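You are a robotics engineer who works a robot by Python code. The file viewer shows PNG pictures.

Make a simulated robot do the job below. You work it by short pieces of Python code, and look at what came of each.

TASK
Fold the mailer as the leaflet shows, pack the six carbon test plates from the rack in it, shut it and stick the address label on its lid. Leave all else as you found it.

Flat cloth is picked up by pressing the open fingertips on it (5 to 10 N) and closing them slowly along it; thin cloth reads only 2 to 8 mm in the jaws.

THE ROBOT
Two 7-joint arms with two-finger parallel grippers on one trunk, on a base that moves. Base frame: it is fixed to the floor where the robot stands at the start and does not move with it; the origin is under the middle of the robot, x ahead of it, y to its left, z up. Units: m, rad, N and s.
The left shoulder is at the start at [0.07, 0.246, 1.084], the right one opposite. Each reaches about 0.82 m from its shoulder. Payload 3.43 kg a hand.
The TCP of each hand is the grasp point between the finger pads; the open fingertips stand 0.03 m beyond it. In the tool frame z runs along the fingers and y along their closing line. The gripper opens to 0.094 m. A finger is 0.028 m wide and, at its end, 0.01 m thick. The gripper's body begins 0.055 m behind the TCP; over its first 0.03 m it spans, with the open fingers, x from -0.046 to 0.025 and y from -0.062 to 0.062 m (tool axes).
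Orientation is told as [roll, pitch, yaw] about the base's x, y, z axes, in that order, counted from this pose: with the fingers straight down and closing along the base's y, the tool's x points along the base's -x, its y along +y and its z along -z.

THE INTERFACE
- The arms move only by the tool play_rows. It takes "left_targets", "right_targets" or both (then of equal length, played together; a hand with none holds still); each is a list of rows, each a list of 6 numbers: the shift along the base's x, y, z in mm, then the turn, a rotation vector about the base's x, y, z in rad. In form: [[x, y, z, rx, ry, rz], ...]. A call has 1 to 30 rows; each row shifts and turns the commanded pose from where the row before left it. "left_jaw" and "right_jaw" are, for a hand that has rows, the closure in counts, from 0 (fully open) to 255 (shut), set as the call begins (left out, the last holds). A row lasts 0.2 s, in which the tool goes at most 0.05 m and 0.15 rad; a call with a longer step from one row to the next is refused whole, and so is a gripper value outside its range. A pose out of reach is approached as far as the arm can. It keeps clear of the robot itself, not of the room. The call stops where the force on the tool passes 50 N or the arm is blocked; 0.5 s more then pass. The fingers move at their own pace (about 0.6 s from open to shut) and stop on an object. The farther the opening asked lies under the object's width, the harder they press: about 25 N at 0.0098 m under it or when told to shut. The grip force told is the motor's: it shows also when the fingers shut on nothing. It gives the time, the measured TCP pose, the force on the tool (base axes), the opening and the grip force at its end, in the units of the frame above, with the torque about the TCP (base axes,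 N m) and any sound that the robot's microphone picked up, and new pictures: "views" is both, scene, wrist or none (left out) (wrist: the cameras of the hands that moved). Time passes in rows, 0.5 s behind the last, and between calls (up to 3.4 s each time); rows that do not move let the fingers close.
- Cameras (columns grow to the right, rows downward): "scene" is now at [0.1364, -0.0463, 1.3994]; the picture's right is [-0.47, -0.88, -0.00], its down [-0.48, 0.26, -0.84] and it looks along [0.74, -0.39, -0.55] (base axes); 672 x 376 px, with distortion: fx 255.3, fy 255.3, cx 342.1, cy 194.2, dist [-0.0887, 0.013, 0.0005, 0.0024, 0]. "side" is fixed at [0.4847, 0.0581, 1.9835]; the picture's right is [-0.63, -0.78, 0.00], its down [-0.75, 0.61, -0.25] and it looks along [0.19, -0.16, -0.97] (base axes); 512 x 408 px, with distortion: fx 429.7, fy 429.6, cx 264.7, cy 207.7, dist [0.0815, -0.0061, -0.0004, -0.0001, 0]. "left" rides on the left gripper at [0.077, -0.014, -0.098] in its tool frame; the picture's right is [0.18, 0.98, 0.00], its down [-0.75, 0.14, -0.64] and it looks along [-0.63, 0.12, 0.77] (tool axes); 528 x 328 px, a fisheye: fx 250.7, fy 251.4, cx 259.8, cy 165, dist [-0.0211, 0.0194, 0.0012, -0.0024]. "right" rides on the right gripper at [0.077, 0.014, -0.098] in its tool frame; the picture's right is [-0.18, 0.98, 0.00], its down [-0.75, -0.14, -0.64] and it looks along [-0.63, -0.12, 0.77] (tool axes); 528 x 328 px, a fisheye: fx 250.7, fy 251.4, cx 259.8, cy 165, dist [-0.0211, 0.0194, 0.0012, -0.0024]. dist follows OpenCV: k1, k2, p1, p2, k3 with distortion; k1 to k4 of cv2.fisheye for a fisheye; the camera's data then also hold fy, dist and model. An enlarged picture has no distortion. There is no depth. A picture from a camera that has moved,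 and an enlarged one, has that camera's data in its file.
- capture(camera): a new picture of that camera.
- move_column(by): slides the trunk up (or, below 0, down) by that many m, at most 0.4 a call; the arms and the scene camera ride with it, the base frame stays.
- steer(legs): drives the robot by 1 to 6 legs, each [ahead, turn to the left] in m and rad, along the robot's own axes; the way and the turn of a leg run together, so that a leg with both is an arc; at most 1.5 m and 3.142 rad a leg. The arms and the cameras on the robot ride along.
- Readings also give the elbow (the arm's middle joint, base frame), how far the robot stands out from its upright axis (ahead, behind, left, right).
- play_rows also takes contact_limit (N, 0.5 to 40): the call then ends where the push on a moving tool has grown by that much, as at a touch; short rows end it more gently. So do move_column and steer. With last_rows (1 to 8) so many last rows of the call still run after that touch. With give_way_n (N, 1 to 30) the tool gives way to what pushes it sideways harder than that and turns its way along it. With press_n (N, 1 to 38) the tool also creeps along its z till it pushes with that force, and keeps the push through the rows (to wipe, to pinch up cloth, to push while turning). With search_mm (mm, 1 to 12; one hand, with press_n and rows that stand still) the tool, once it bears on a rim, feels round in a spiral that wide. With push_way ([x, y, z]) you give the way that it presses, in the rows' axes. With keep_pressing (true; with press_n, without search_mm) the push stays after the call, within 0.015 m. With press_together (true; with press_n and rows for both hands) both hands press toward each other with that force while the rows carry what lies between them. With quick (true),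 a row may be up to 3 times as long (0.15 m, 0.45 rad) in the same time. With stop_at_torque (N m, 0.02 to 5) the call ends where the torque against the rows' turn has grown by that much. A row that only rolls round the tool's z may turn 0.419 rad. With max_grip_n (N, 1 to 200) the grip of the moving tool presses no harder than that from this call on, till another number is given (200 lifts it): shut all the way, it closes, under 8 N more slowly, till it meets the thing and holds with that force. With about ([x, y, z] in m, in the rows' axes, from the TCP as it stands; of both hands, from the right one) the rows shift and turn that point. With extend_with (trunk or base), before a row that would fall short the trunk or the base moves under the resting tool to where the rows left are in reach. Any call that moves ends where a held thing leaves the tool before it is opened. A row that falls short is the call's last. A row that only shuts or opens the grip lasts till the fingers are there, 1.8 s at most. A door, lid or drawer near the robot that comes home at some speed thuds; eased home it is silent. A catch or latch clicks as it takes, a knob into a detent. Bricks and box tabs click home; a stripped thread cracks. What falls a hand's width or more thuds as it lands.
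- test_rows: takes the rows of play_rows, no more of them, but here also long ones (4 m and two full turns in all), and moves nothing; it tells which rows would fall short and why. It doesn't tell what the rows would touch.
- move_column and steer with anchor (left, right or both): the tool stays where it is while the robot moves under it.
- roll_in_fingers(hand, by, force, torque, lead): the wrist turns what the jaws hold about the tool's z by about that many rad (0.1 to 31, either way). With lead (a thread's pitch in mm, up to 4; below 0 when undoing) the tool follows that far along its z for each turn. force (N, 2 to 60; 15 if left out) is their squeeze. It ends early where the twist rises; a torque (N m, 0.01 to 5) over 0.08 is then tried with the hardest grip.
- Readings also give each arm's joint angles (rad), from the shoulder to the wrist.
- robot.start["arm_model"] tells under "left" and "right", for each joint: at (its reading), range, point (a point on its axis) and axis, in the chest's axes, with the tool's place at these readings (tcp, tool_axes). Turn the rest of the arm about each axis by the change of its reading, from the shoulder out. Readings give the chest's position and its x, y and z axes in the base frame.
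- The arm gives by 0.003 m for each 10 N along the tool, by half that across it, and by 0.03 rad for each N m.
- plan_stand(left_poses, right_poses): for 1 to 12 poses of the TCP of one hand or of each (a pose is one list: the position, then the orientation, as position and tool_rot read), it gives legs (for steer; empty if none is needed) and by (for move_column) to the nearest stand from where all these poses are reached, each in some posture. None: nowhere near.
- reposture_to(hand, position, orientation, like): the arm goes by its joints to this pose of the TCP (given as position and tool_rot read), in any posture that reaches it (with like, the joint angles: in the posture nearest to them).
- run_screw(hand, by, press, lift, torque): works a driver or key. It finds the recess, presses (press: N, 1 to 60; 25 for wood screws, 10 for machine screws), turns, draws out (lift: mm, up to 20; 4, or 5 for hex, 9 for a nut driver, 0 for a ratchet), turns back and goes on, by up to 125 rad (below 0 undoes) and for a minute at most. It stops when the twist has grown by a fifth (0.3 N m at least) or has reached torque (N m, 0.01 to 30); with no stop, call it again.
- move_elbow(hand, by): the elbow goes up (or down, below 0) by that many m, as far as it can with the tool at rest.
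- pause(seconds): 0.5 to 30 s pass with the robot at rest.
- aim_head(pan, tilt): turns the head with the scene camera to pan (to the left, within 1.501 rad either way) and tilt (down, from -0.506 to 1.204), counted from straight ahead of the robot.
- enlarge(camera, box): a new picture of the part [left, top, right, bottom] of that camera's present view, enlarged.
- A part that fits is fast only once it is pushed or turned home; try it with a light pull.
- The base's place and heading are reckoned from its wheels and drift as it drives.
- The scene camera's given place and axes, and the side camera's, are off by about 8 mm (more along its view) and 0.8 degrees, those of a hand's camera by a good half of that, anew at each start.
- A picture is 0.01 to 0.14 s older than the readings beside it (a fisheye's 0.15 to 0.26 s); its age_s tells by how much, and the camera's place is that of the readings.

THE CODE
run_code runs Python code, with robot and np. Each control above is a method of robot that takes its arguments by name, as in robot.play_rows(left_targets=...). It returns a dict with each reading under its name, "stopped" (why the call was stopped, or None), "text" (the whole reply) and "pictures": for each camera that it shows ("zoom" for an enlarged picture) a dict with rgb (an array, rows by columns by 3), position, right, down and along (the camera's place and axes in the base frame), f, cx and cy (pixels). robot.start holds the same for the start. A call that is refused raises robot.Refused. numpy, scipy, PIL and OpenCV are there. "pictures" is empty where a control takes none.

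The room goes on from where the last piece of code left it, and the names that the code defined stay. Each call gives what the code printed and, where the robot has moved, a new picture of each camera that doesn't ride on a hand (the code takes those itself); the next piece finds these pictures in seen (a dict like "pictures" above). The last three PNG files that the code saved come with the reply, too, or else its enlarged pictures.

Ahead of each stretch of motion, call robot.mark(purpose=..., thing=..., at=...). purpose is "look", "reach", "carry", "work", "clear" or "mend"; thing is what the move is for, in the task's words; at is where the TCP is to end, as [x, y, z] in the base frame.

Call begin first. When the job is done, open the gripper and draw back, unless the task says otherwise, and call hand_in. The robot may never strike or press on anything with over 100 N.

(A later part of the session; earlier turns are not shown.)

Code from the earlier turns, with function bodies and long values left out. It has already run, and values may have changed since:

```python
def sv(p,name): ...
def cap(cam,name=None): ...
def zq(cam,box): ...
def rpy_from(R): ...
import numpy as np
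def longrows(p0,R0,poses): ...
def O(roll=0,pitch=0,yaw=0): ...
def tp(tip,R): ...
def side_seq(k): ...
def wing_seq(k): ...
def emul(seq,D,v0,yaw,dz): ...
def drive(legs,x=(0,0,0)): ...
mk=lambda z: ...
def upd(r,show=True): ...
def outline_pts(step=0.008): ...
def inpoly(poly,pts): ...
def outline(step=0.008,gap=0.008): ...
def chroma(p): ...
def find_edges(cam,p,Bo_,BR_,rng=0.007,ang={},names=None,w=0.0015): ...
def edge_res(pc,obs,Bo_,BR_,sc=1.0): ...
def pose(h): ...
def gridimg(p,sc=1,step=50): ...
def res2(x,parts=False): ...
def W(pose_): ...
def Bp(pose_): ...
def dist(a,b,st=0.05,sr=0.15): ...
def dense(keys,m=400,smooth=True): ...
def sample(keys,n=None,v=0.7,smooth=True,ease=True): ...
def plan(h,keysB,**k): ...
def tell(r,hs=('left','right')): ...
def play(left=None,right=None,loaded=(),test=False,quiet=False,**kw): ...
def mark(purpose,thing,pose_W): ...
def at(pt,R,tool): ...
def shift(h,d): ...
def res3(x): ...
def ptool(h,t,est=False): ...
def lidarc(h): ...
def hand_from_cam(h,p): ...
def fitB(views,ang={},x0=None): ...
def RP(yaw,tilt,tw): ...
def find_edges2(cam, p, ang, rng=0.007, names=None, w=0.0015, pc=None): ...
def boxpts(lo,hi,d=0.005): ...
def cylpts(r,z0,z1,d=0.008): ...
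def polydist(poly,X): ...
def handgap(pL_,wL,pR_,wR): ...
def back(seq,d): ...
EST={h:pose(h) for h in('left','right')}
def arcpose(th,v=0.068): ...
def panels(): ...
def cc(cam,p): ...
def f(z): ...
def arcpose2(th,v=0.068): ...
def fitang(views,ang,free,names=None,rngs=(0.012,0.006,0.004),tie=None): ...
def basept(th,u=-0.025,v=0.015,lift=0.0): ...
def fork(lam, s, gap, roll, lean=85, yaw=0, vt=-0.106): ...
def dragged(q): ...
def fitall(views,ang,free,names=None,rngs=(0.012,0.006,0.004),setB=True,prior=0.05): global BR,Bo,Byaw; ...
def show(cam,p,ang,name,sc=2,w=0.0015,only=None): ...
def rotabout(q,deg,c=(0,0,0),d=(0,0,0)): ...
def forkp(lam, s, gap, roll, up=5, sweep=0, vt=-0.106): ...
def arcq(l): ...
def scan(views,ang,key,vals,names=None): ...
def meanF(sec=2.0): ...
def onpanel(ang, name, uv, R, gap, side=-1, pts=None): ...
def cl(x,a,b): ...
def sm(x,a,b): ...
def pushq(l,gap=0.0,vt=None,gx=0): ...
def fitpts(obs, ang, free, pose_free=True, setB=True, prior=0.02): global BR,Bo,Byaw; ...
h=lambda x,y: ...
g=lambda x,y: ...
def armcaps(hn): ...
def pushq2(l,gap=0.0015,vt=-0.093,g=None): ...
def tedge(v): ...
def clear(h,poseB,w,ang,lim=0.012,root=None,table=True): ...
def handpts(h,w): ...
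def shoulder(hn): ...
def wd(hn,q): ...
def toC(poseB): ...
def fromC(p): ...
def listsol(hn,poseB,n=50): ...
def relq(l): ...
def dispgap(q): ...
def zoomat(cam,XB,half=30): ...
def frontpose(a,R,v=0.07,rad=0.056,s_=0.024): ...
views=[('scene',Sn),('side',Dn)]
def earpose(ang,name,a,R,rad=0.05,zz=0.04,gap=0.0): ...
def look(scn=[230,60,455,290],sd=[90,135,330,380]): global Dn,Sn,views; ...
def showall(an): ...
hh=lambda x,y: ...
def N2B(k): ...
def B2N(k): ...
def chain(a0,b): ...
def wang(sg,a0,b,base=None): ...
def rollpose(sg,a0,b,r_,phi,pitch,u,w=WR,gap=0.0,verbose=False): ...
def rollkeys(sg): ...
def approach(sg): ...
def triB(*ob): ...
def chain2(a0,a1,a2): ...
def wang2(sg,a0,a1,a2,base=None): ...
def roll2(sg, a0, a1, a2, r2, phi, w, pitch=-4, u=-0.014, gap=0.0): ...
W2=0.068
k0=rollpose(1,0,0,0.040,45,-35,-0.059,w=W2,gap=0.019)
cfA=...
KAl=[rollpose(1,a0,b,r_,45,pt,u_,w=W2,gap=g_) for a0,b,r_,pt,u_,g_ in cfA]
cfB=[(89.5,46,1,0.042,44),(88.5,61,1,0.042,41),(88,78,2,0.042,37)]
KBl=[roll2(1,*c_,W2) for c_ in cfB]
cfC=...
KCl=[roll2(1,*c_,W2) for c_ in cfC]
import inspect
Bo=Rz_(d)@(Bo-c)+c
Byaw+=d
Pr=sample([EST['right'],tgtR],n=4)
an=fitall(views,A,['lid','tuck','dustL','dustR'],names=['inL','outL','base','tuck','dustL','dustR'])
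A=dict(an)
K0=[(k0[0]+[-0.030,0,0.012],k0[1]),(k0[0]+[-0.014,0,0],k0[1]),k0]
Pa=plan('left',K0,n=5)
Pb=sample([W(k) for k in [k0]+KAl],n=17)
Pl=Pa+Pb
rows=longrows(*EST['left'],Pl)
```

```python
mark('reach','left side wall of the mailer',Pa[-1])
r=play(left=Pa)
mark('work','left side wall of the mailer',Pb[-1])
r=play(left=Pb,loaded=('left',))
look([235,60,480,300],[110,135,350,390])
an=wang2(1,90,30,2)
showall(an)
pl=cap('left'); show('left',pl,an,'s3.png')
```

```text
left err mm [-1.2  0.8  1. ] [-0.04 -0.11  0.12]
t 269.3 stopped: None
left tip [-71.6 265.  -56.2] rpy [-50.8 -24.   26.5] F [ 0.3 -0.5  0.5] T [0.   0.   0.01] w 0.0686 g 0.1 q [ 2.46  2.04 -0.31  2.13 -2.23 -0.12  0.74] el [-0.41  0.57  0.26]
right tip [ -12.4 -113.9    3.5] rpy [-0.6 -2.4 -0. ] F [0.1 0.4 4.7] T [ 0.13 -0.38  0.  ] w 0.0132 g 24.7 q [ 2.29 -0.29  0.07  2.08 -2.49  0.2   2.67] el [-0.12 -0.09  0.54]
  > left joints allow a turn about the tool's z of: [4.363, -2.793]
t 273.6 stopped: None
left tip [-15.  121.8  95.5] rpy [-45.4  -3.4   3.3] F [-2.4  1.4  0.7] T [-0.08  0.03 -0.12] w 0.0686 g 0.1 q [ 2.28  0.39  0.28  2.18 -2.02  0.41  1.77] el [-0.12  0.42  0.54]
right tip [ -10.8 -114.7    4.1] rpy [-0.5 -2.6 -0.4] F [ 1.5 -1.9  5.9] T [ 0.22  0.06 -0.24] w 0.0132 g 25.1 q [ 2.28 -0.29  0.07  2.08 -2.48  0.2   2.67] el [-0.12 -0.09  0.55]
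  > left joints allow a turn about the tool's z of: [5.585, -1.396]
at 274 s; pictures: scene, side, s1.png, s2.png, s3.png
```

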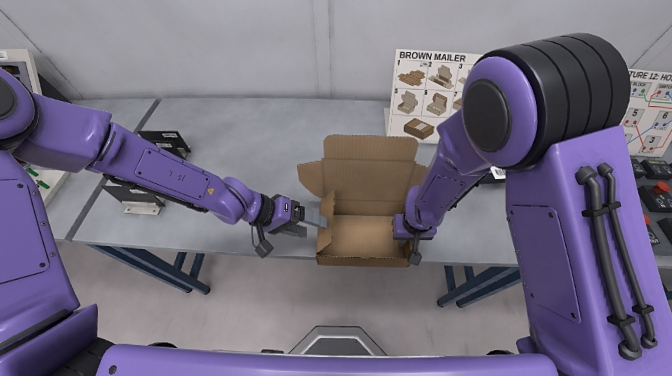

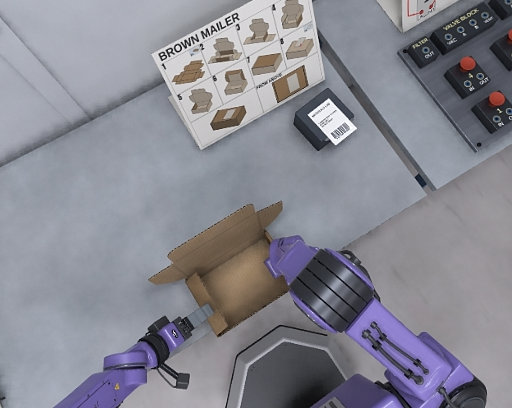

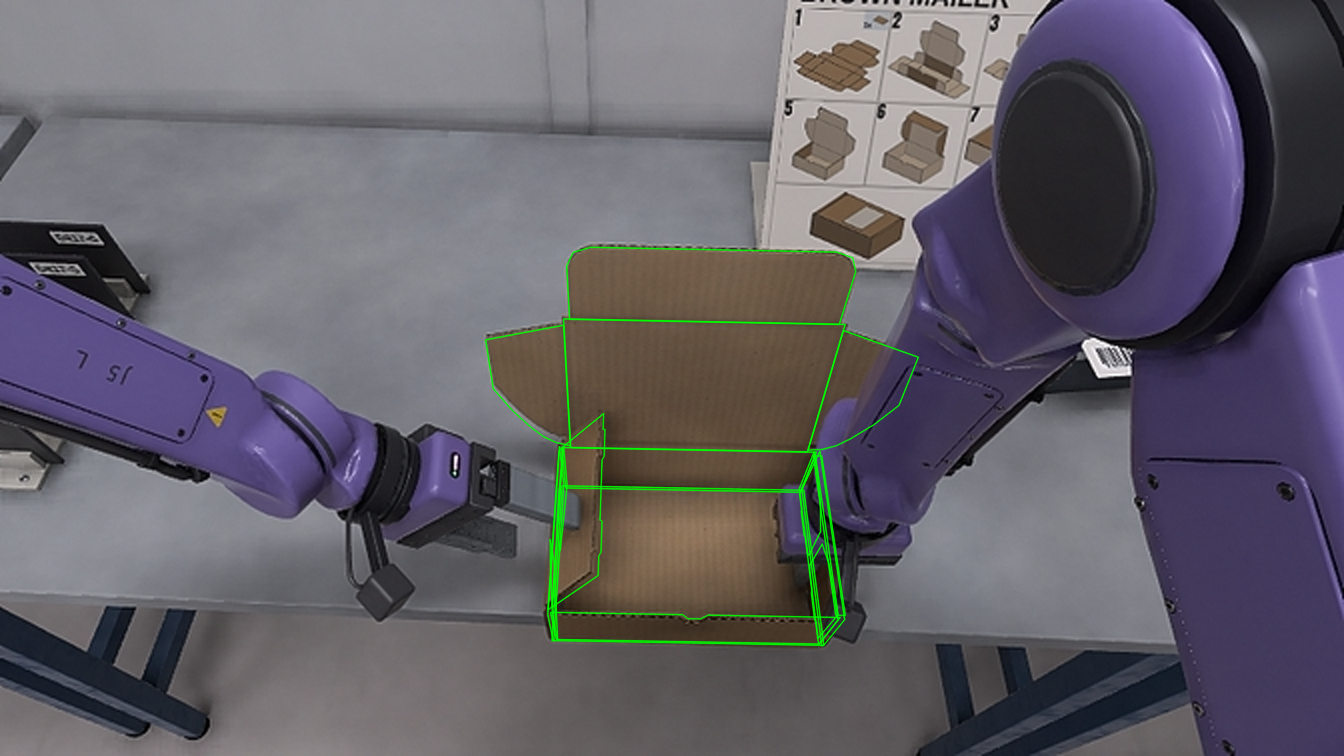

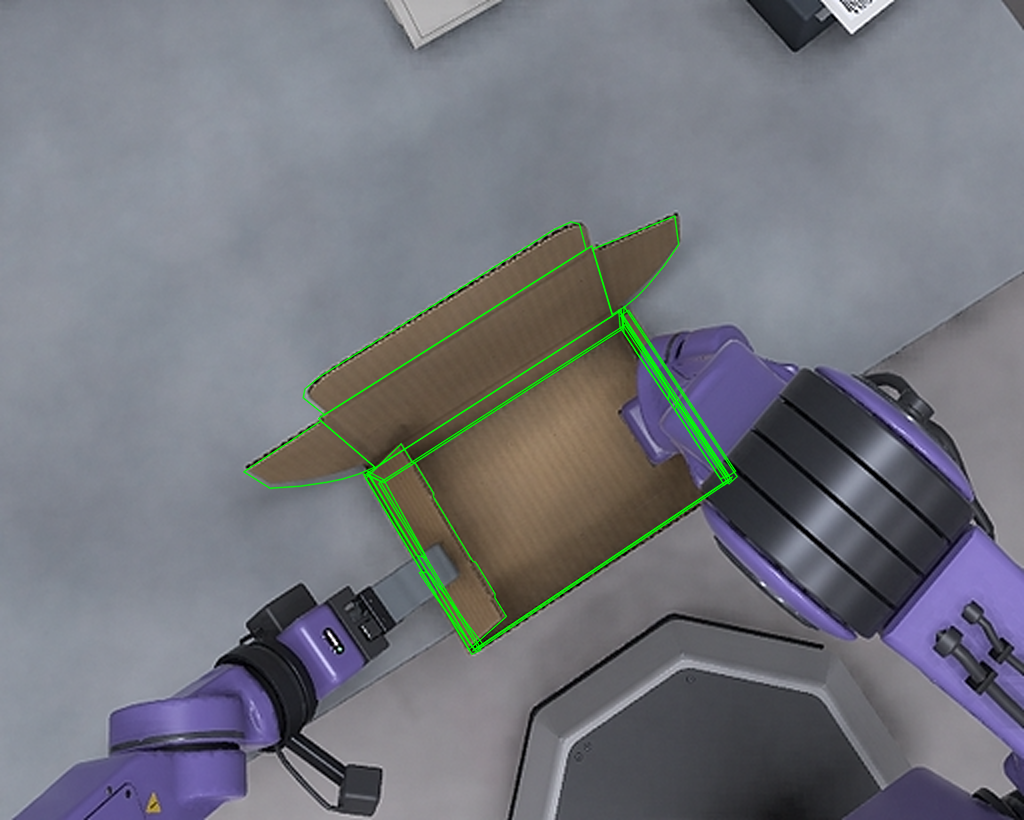

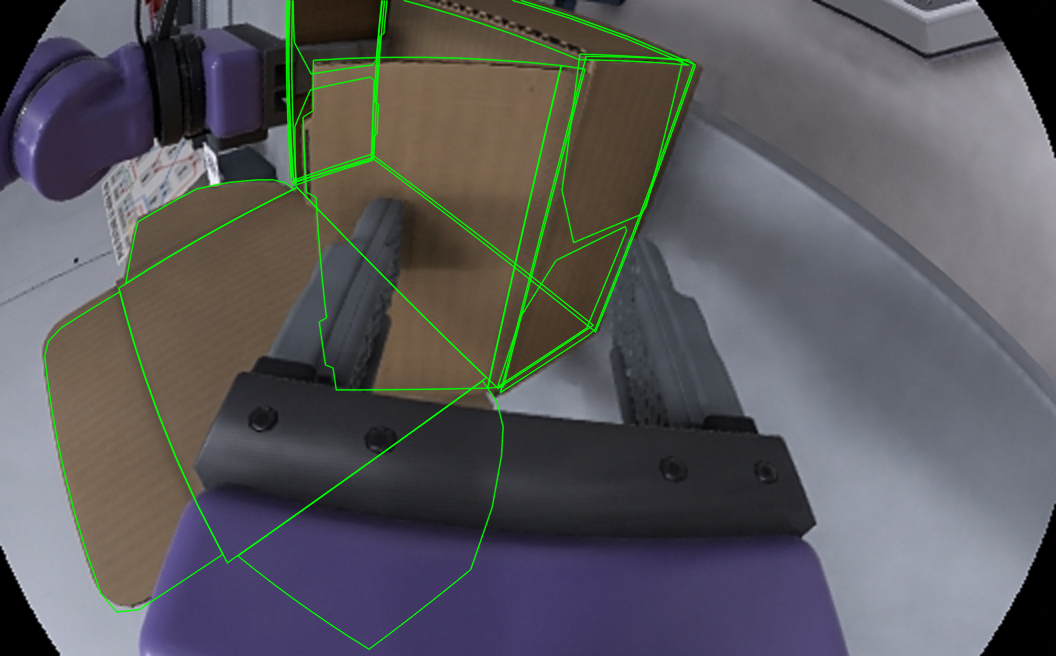

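```python
sh=lambda k,d:(k[0]+np.array(d),k[1])
Pl=plan('left',[sh(k,(-0.002,0,0)) for k in KBl],n=6)
play(left=Pl,test=True)
mark('work','left side wall of the mailer',Pl[-1])
r=play(left=Pl,loaded=('left',))
look([235,60,480,300],[110,135,350,390])
an=wang2(1,88,78,2)
showall(an)
pl=cap('left'); show('left',pl,an,'s3.png')
```

```text
6 rows: every row is in reach
t 275.1 stopped: None
left tip [-16.  100.   65.2] rpy [-37.2  -3.    2.7] F [0.7 0.1 3.2] T [-0.08  0.02  0.07] w 0.0688 g 0.8 q [ 2.22  0.24  0.37  2.13 -1.87  0.24  1.81] el [-0.1   0.38  0.54]
right tip [ -12.8 -114.2    3.1] rpy [-0.6 -2.5 -0.2] F [-0.2 -0.4  1.1] T [ 0.18 -0.38 -0.15] w 0.0132 g 24.8 q [ 2.29 -0.29  0.07  2.08 -2.49  0.2   2.67] el [-0.12 -0.1   0.54]
  > left joints allow a turn about the tool's z of: [5.76, -1.222]
at 275 s; pictures: scene, side, s1.png, s2.png, s3.png
```

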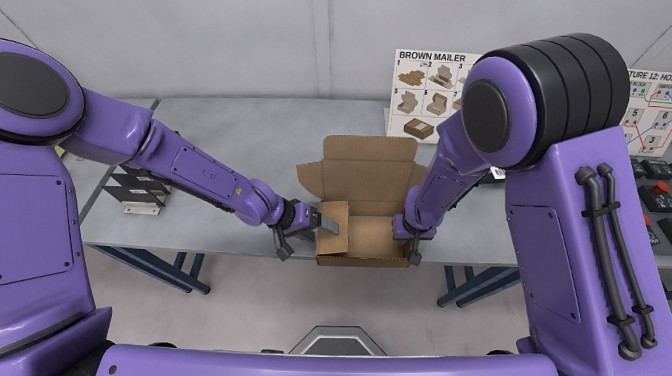

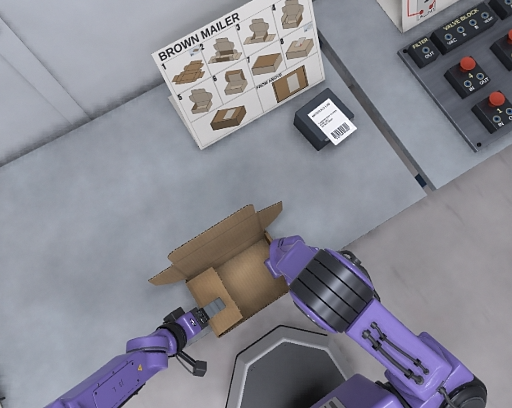

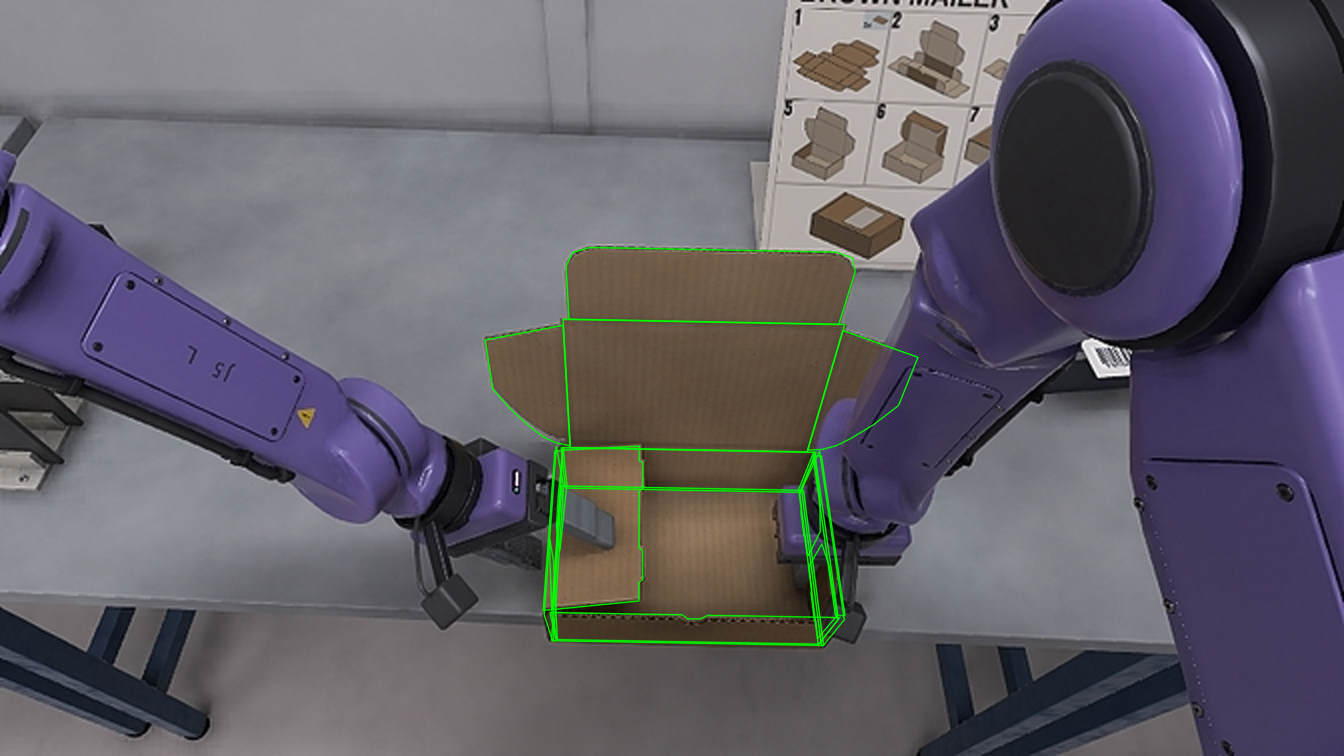

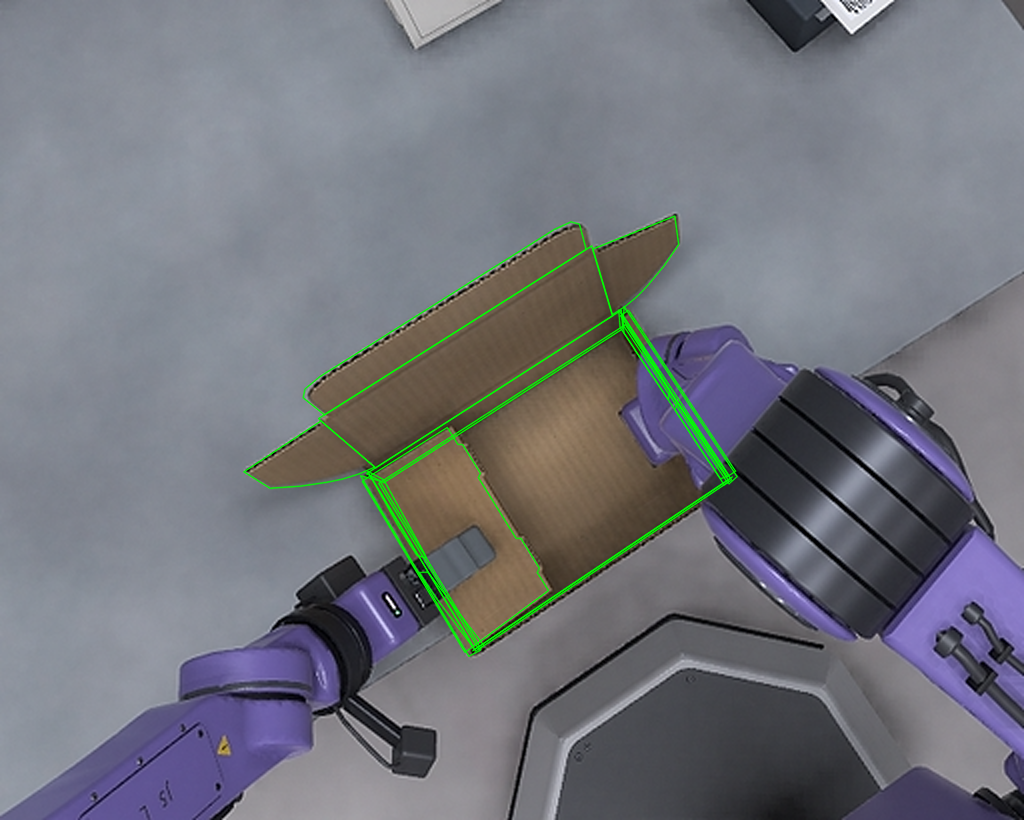

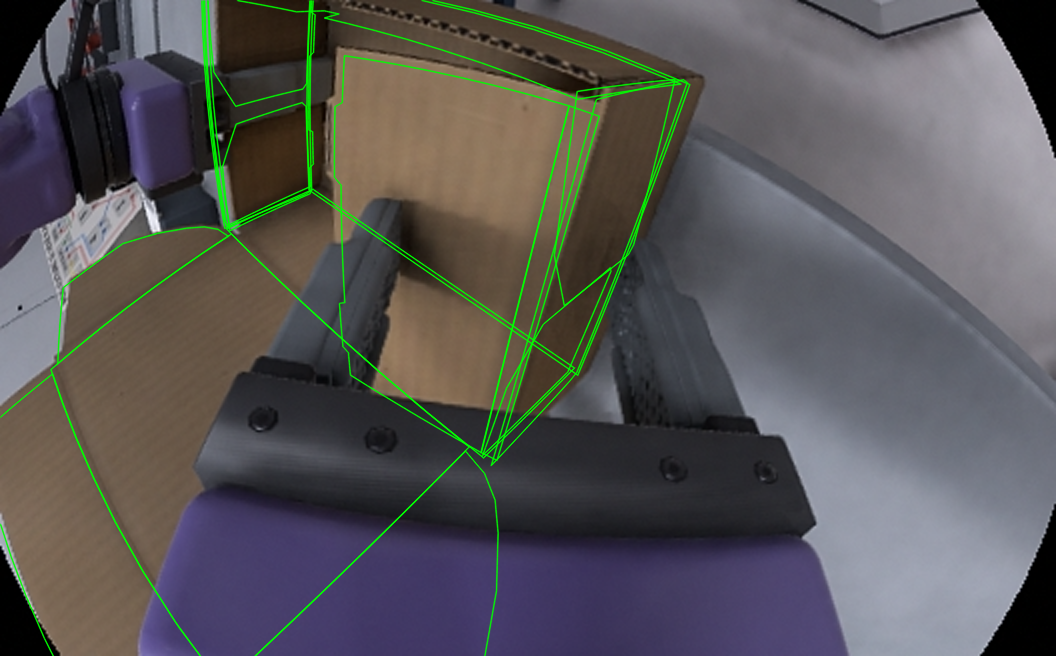

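```python
an2=fitall(views+[('left',pl)],an,['outL','stripL','lid','tuck','dustL','dustR'],names=['inL','base','tuck','dustL','dustR'],rngs=(0.005,0.004),setB=False)
an2=fitall(views,an,['outL','stripL','lid','tuck','dustL','dustR'],names=['inL','base','tuck','dustL','dustR'],rngs=(0.005,0.004),setB=False)
sv(zq('left',[130,0,400,200]),'s1.png')
sv(zq('side',[180,255,260,345]),'s2.png')
```

```text
moved mm [-1.6  0.3] deg -0.51 {'lid': -8.7, 'back': 88.5, 'beL': 88.0, 'beR': 90.0, 'tuck': 3.7, 'front': 89.0, 'feL': 84.0, 'feR': 90.0, 'dustL': -5.7, 'outL': 88.6, 'outR': 89.0, 'inL': 2.0, 'inR': 90.0, 'stripR': 91.0, 'dustR': 1.4, 'stripL': 76.4} [60, 44, 17] med 0.34
moved mm [-1.2  0.2] deg -0.42 {'lid': -8.5, 'back': 88.5, 'beL': 88.0, 'beR': 90.0, 'tuck': 3.6, 'front': 89.0, 'feL': 84.0, 'feR': 90.0, 'dustL': -6.0, 'outL': 90.2, 'outR': 89.0, 'inL': 2.0, 'inR': 90.0, 'stripR': 91.0, 'dustR': 1.7, 'stripL': 69.1} [61, 44] med 0.29
at 275 s; pictures: s1.png, s2.png
```

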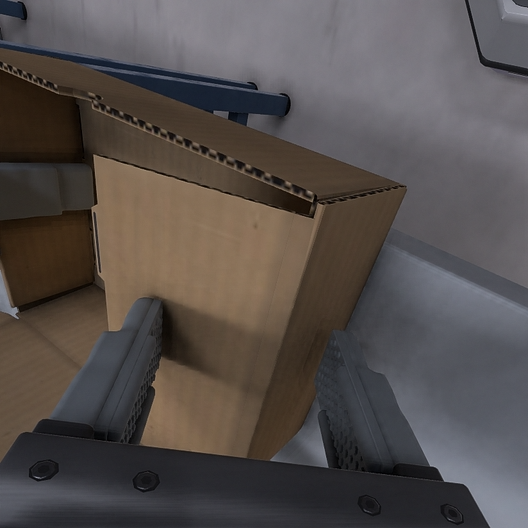

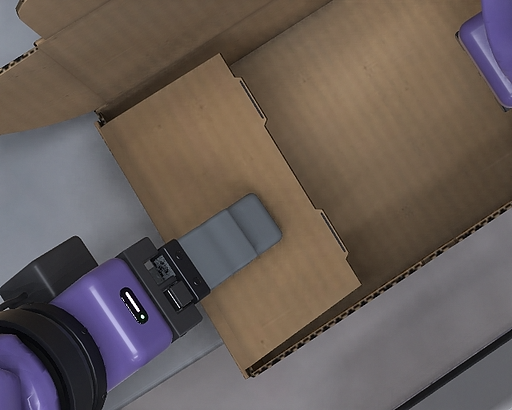

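```python
Pl=plan('left',[sh(k,(-0.002,0,0)) for k in KCl[:5]],n=10)
play(left=Pl,test=True)
mark('work','left side wall of the mailer',Pl[-1])
r=play(left=Pl,loaded=('left',),contact_limit=10)
look([235,60,480,300],[110,135,350,390])
an=wang2(1,89,84,67)
pl=zq('left',[130,0,400,200]); show('left',pl,an,'s1.png'); sv(pl,'s3.png')
p2=zq('side',[180,255,260,345]); show('side',p2,an,'s2.png')
```

```text
10 rows: left hand would fall short: row 9 (row 9: the arm would meet the robot's body; short by 0.004 m and 0.052 rad; another posture of the arm reaches the last pose; with extend_with the robot looks for a place from which the rows are in reach)
t 277.9 stopped: None
left tip [-16.5 113.   38.5] rpy [-11.6  -3.7   0.9] F [-1.1 -1.7  1.6] T [-0.11  0.04 -0.03] w 0.0688 g 1.1 q [ 2.39 -0.3   0.35  2.05 -2.49  0.22  2.86] el [-0.14  0.22  0.57]
right tip [ -13.2 -113.8    3. ] rpy [-0.6 -2.3 -0.2] F [0.9 1.8 2.3] T [ 0.2   0.27 -0.21] w 0.0132 g 25.2 q [ 2.28 -0.3   0.07  2.08 -2.49  0.21  2.67] el [-0.12 -0.09  0.55]
  > left hand out of reach, approached as far as the arm can: row 9 (row 9: the arm would meet the robot's body; short by 0.004 m and 0.052 rad)
  > left joints allow a turn about the tool's z of: [6.109, 0.0]
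at 278 s; pictures: scene, side, s1.png, s3.png, s2.png
```

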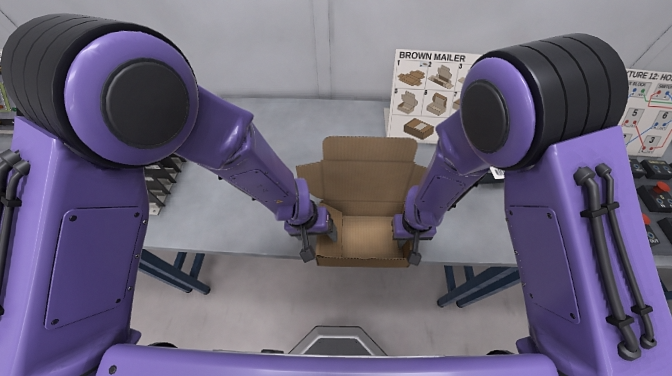

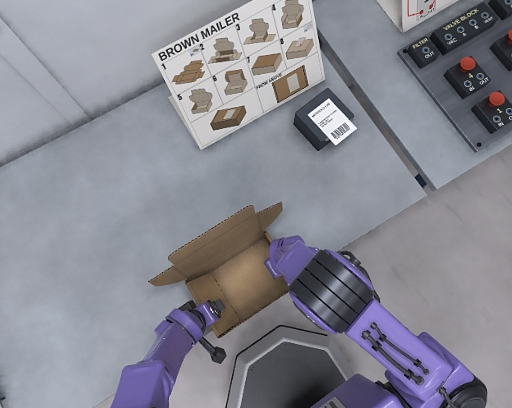

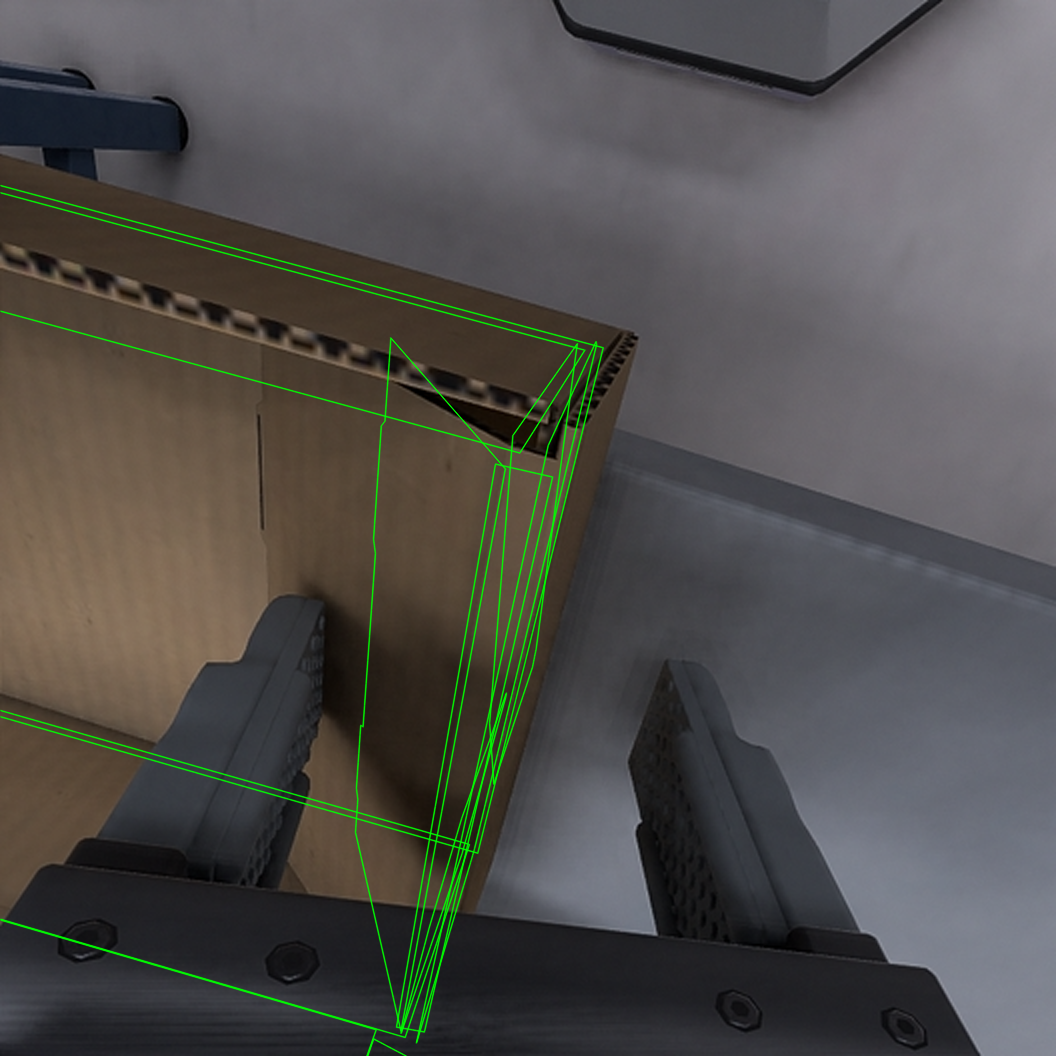

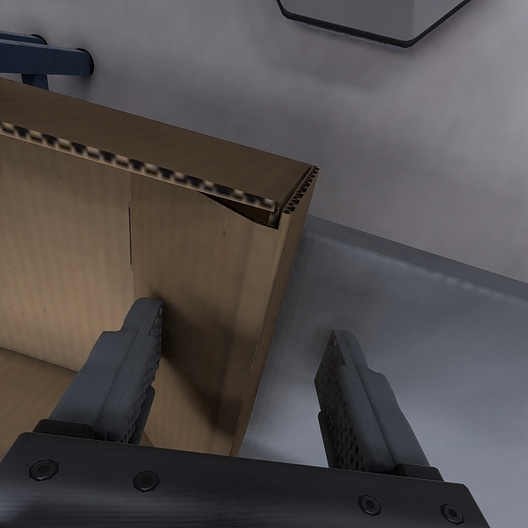

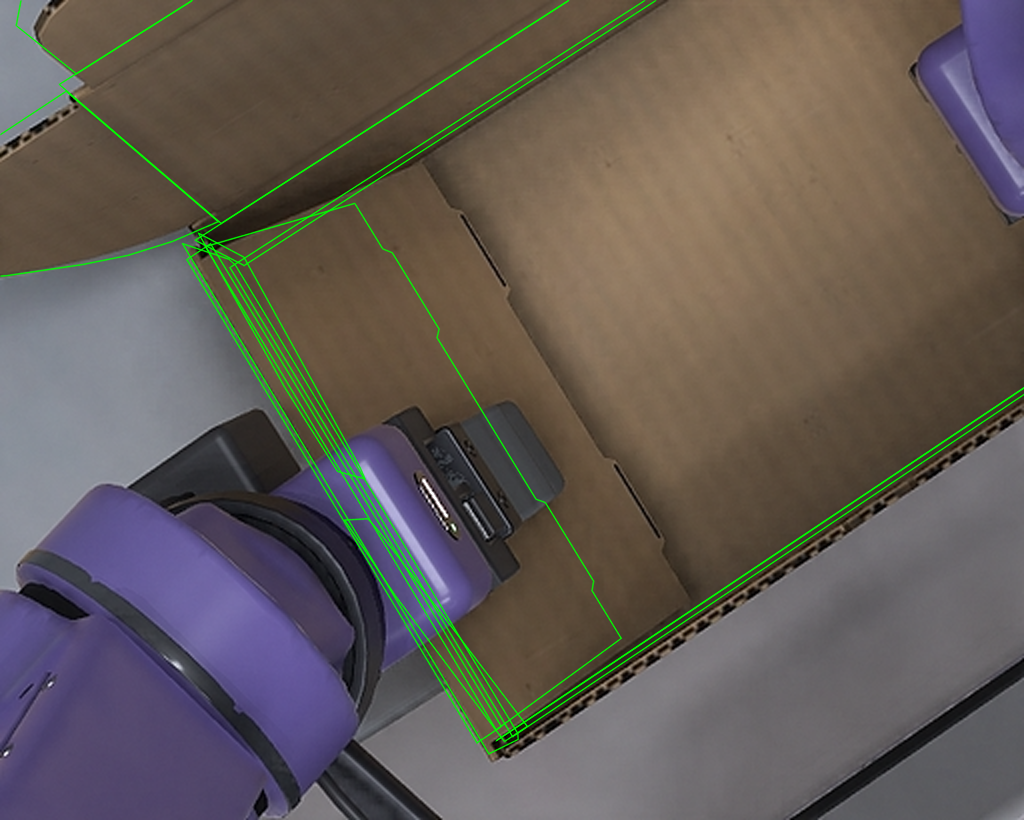

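```python
look([235,60,480,300],[110,135,350,390])
pl=zq('left',[130,0,400,200])
an=wang2(1,89,83,52)
an=fitall(views,an,['inL','lid','tuck','dustL','dustR'],names=['inL','base','tuck','dustL','dustR'],rngs=(0.008,0.005,0.004))
show('left',pl,an,'s1.png'); p2=zq('side',[180,255,260,345]); show('side',p2,an,'s2.png')
cur=Bp(pose('left')); CN=np.array([0.014,-W2/2,0.03]); print(cur[0]+cur[1]@CN, clear('left',cur,W2,an))
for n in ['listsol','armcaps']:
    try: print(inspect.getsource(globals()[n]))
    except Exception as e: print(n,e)
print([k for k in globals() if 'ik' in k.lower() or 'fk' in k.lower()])
```

```text
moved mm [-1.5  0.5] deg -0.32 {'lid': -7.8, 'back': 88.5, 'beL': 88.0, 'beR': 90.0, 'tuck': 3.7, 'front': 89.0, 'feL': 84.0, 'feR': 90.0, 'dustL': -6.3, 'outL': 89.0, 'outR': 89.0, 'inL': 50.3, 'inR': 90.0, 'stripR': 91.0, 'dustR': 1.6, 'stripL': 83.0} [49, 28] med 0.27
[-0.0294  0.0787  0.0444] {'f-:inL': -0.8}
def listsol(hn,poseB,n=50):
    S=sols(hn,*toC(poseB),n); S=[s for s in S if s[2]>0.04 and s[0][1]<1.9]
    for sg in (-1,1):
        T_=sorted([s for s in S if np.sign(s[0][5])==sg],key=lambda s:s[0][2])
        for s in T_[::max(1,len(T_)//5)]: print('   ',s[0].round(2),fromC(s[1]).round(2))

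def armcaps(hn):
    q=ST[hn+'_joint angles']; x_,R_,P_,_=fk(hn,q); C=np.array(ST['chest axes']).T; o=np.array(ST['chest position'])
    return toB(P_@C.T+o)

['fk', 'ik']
at 278 s; pictures: s1.png, s2.png
```

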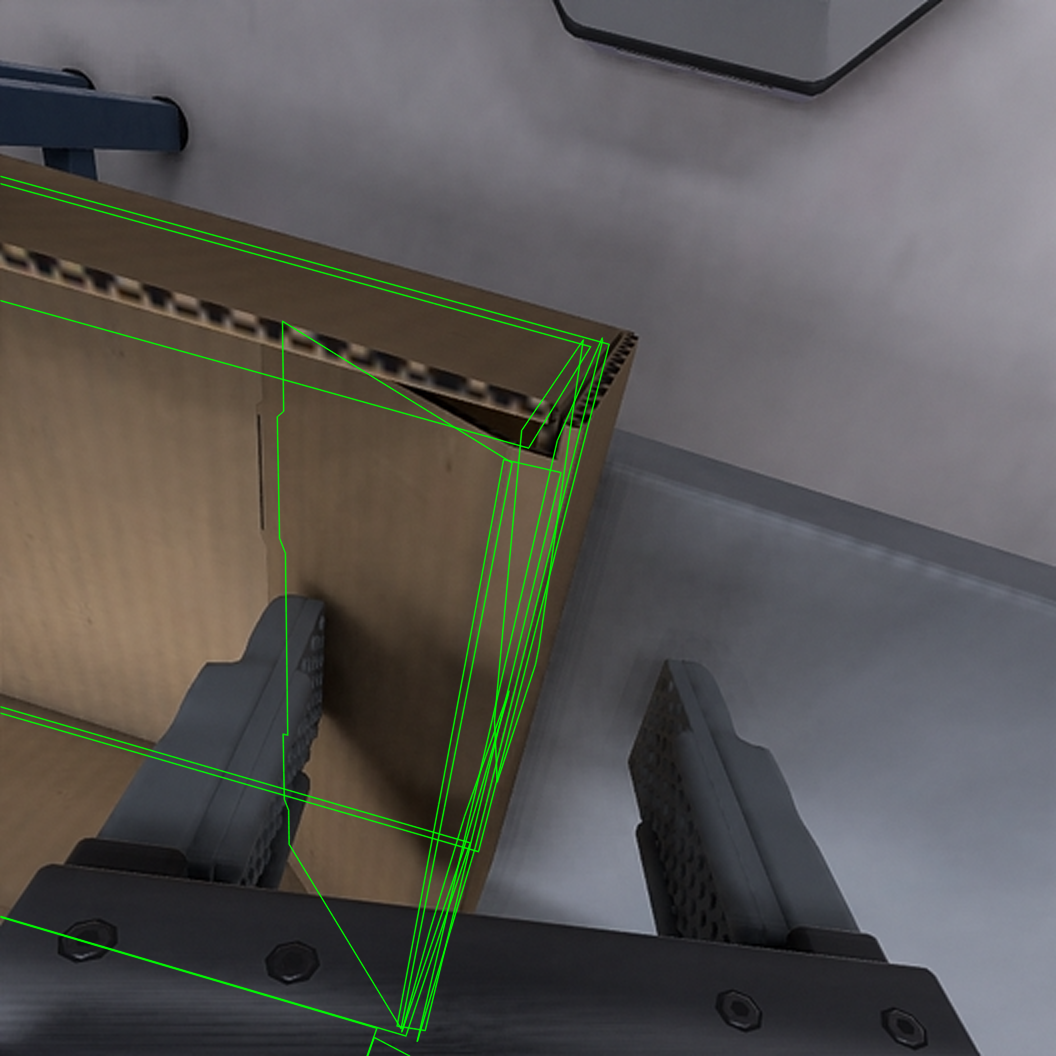

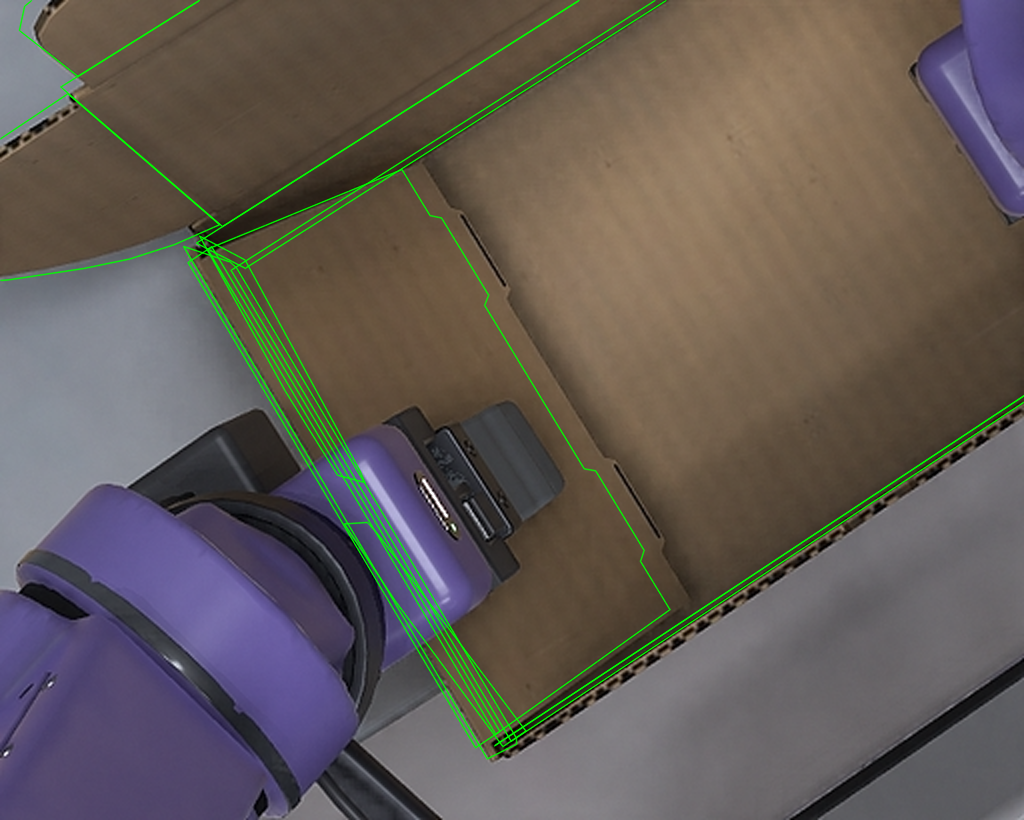

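```python
def roll3(a0,a1,a2,r2,phi,pitch,uc=-0.029,gap=0.0,w=W2):
    top,end,d,n=chain2(a0,a1,a2); U=end+r2*d+(0.0015+gap)*n
    return at((uc,U[0],U[1]),O(-phi,pitch,0),(0.014,-w/2,0.03))
top,end,d,n=chain2(89,83,50.3); c=cur[0]+cur[1]@CN; print('r2 now',(c[1:]-end)@d,'gap',(c[1:]-end)@n-0.0015)
for pm,ph in ((-20,14),(-24,14),(-24,17),(-28,15),(-30,18)):
    K=[at(c,O(-ph,(pm-4)/2),CN),at(c,O(-ph,pm),CN),roll3(89,84,60,0.044,ph-3,pm),roll3(89,84,69,0.044,7,pm),roll3(88.5,82,83,0.044,2,pm),roll3(88,72,103,0.044,-1,pm)]
    K.append(at((-0.029,0.1125,0.030),O(2.5,pm,0),CN)); K.append(at((-0.029,0.1125,0.024),O(2.5,pm,0),CN))
    Pl=plan('left',K,n=20); print(pm,ph,end=' '); play(left=Pl,test=True)
    print('    ',clear('left',K[-1],W2,wang2(1,89,90,91,an),lim=0.01),wd('left',K[-1]))
listsol('left',K[-1])
```

```text
r2 now 0.044452577063056366 gap -0.0008348612384891502
-20 14 20 rows: every row is in reach
     {'f-:feL': 5.7, 'f-:beL': 8.1, 'f-:outL': 4.7, 'f-:stripL': 0.1, 'f-:inL': -1.5} 0.344
-24 14 20 rows: every row is in reach
     {'f-:feL': 5.7, 'f-:beL': 8.8, 'f-:outL': 4.7, 'f-:stripL': 0.1, 'f-:inL': -1.5} 0.336
-24 17 20 rows: every row is in reach
     {'f-:feL': 5.7, 'f-:beL': 8.8, 'f-:outL': 4.7, 'f-:stripL': 0.1, 'f-:inL': -1.5} 0.336
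-28 15 20 rows: every row is in reach
     {'f-:feL': 5.3, 'f-:beL': 9.7, 'f-:outL': 4.7, 'f-:stripL': 0.1, 'f-:inL': -1.5} 0.328
-30 18 20 rows: every row is in reach
     {'f-:feL': 5.0, 'f-:outL': 4.7, 'f-:stripL': 0.1, 'f-:inL': -1.5} 0.325
    [ 1.54  0.54  1.03  2.25 -1.98 -1.63  2.43] [-0.09  0.44  0.36]
    [ 0.99  0.68  1.52  2.25 -2.08 -1.93  2.21] [-0.15  0.47  0.25]
    [ 0.71  0.66  1.77  2.25 -2.16 -2.04  2.08] [-0.18  0.47  0.2 ]
    [ 2.16 -0.06  0.58  2.25  0.64  0.96 -0.88] [-0.09  0.28  0.53]
    [ 1.79  0.37  0.83  2.25  0.37  1.42 -1.41] [-0.07  0.4   0.43]
    [ 1.71  0.43  0.89  2.25  0.31  1.49 -1.51] [-0.08  0.41  0.41]
    [ 1.    0.68  1.51  2.25 -0.19  1.93 -2.18] [-0.14  0.47  0.25]
    [ 0.76  0.67  1.72  2.25 -0.35  2.02 -2.38] [-0.18  0.47  0.21]
at 278 s; pictures: scene, side
```

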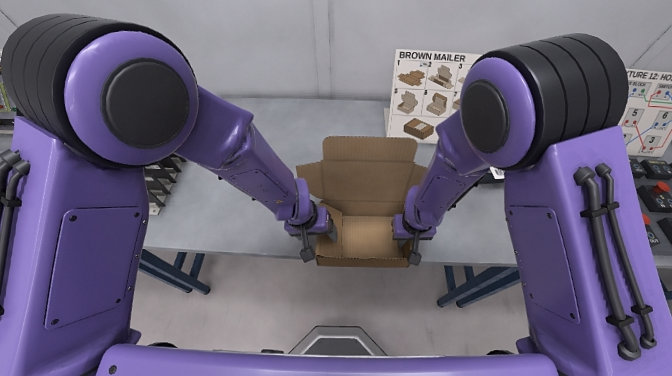

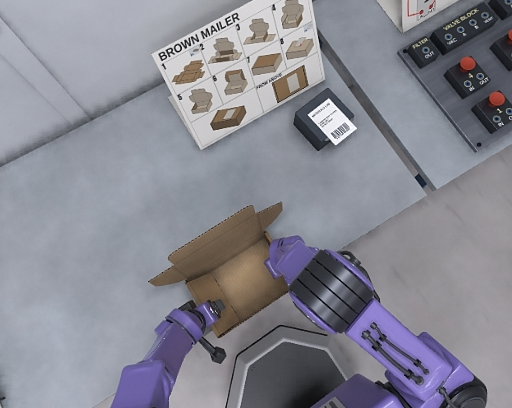

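```python
pm=-22
K=[at(c,O(-14,-13),CN),at(c,O(-14,pm),CN),roll3(89,84,60,0.044,11,pm),roll3(89,84,69,0.044,7,pm)]
Pl=plan('left',K,n=9)
rows=longrows(*EST['left'],Pl); t=robot.test_rows(left_targets=rows)['text']; print(t)
if 'every row' in t:
    mark('work','left side wall of the mailer',Pl[-1])
    r=play(left=Pl,loaded=('left',),contact_limit=10)
    an=wang2(1,89,84,69,an)
    pl=zq('left',[130,0,400,200]); show('left',pl,an,'s1.png'); sv(pl,'s3.png')
    p2=zq('side',[180,255,260,345]); show('side',p2,an,'s2.png')
```

```text
every row is in reach
t 280.2 stopped: None
left tip [-15.  127.   36.7] rpy [ -7.3 -22.1   2.6] F [-1.9 -1.2  2.6] T [-0.12  0.05 -0.03] w 0.0688 g 0.7 q [ 2.23 -0.03  0.54  2.23 -2.12 -0.62  2.73] el [-0.1   0.29  0.54]
right tip [ -10.  -115.3    2.5] rpy [-0.6 -2.3  0.3] F [-1.1  1.6  3.9] T [ 0.25 -0.22 -0.14] w 0.0132 g 25.1 q [ 2.28 -0.29  0.07  2.08 -2.49  0.21  2.67] el [-0.11 -0.1   0.54]
  > left joints allow a turn about the tool's z of: [0.873, -0.698]
at 280 s; pictures: scene, side, s1.png, s3.png, s2.png
```

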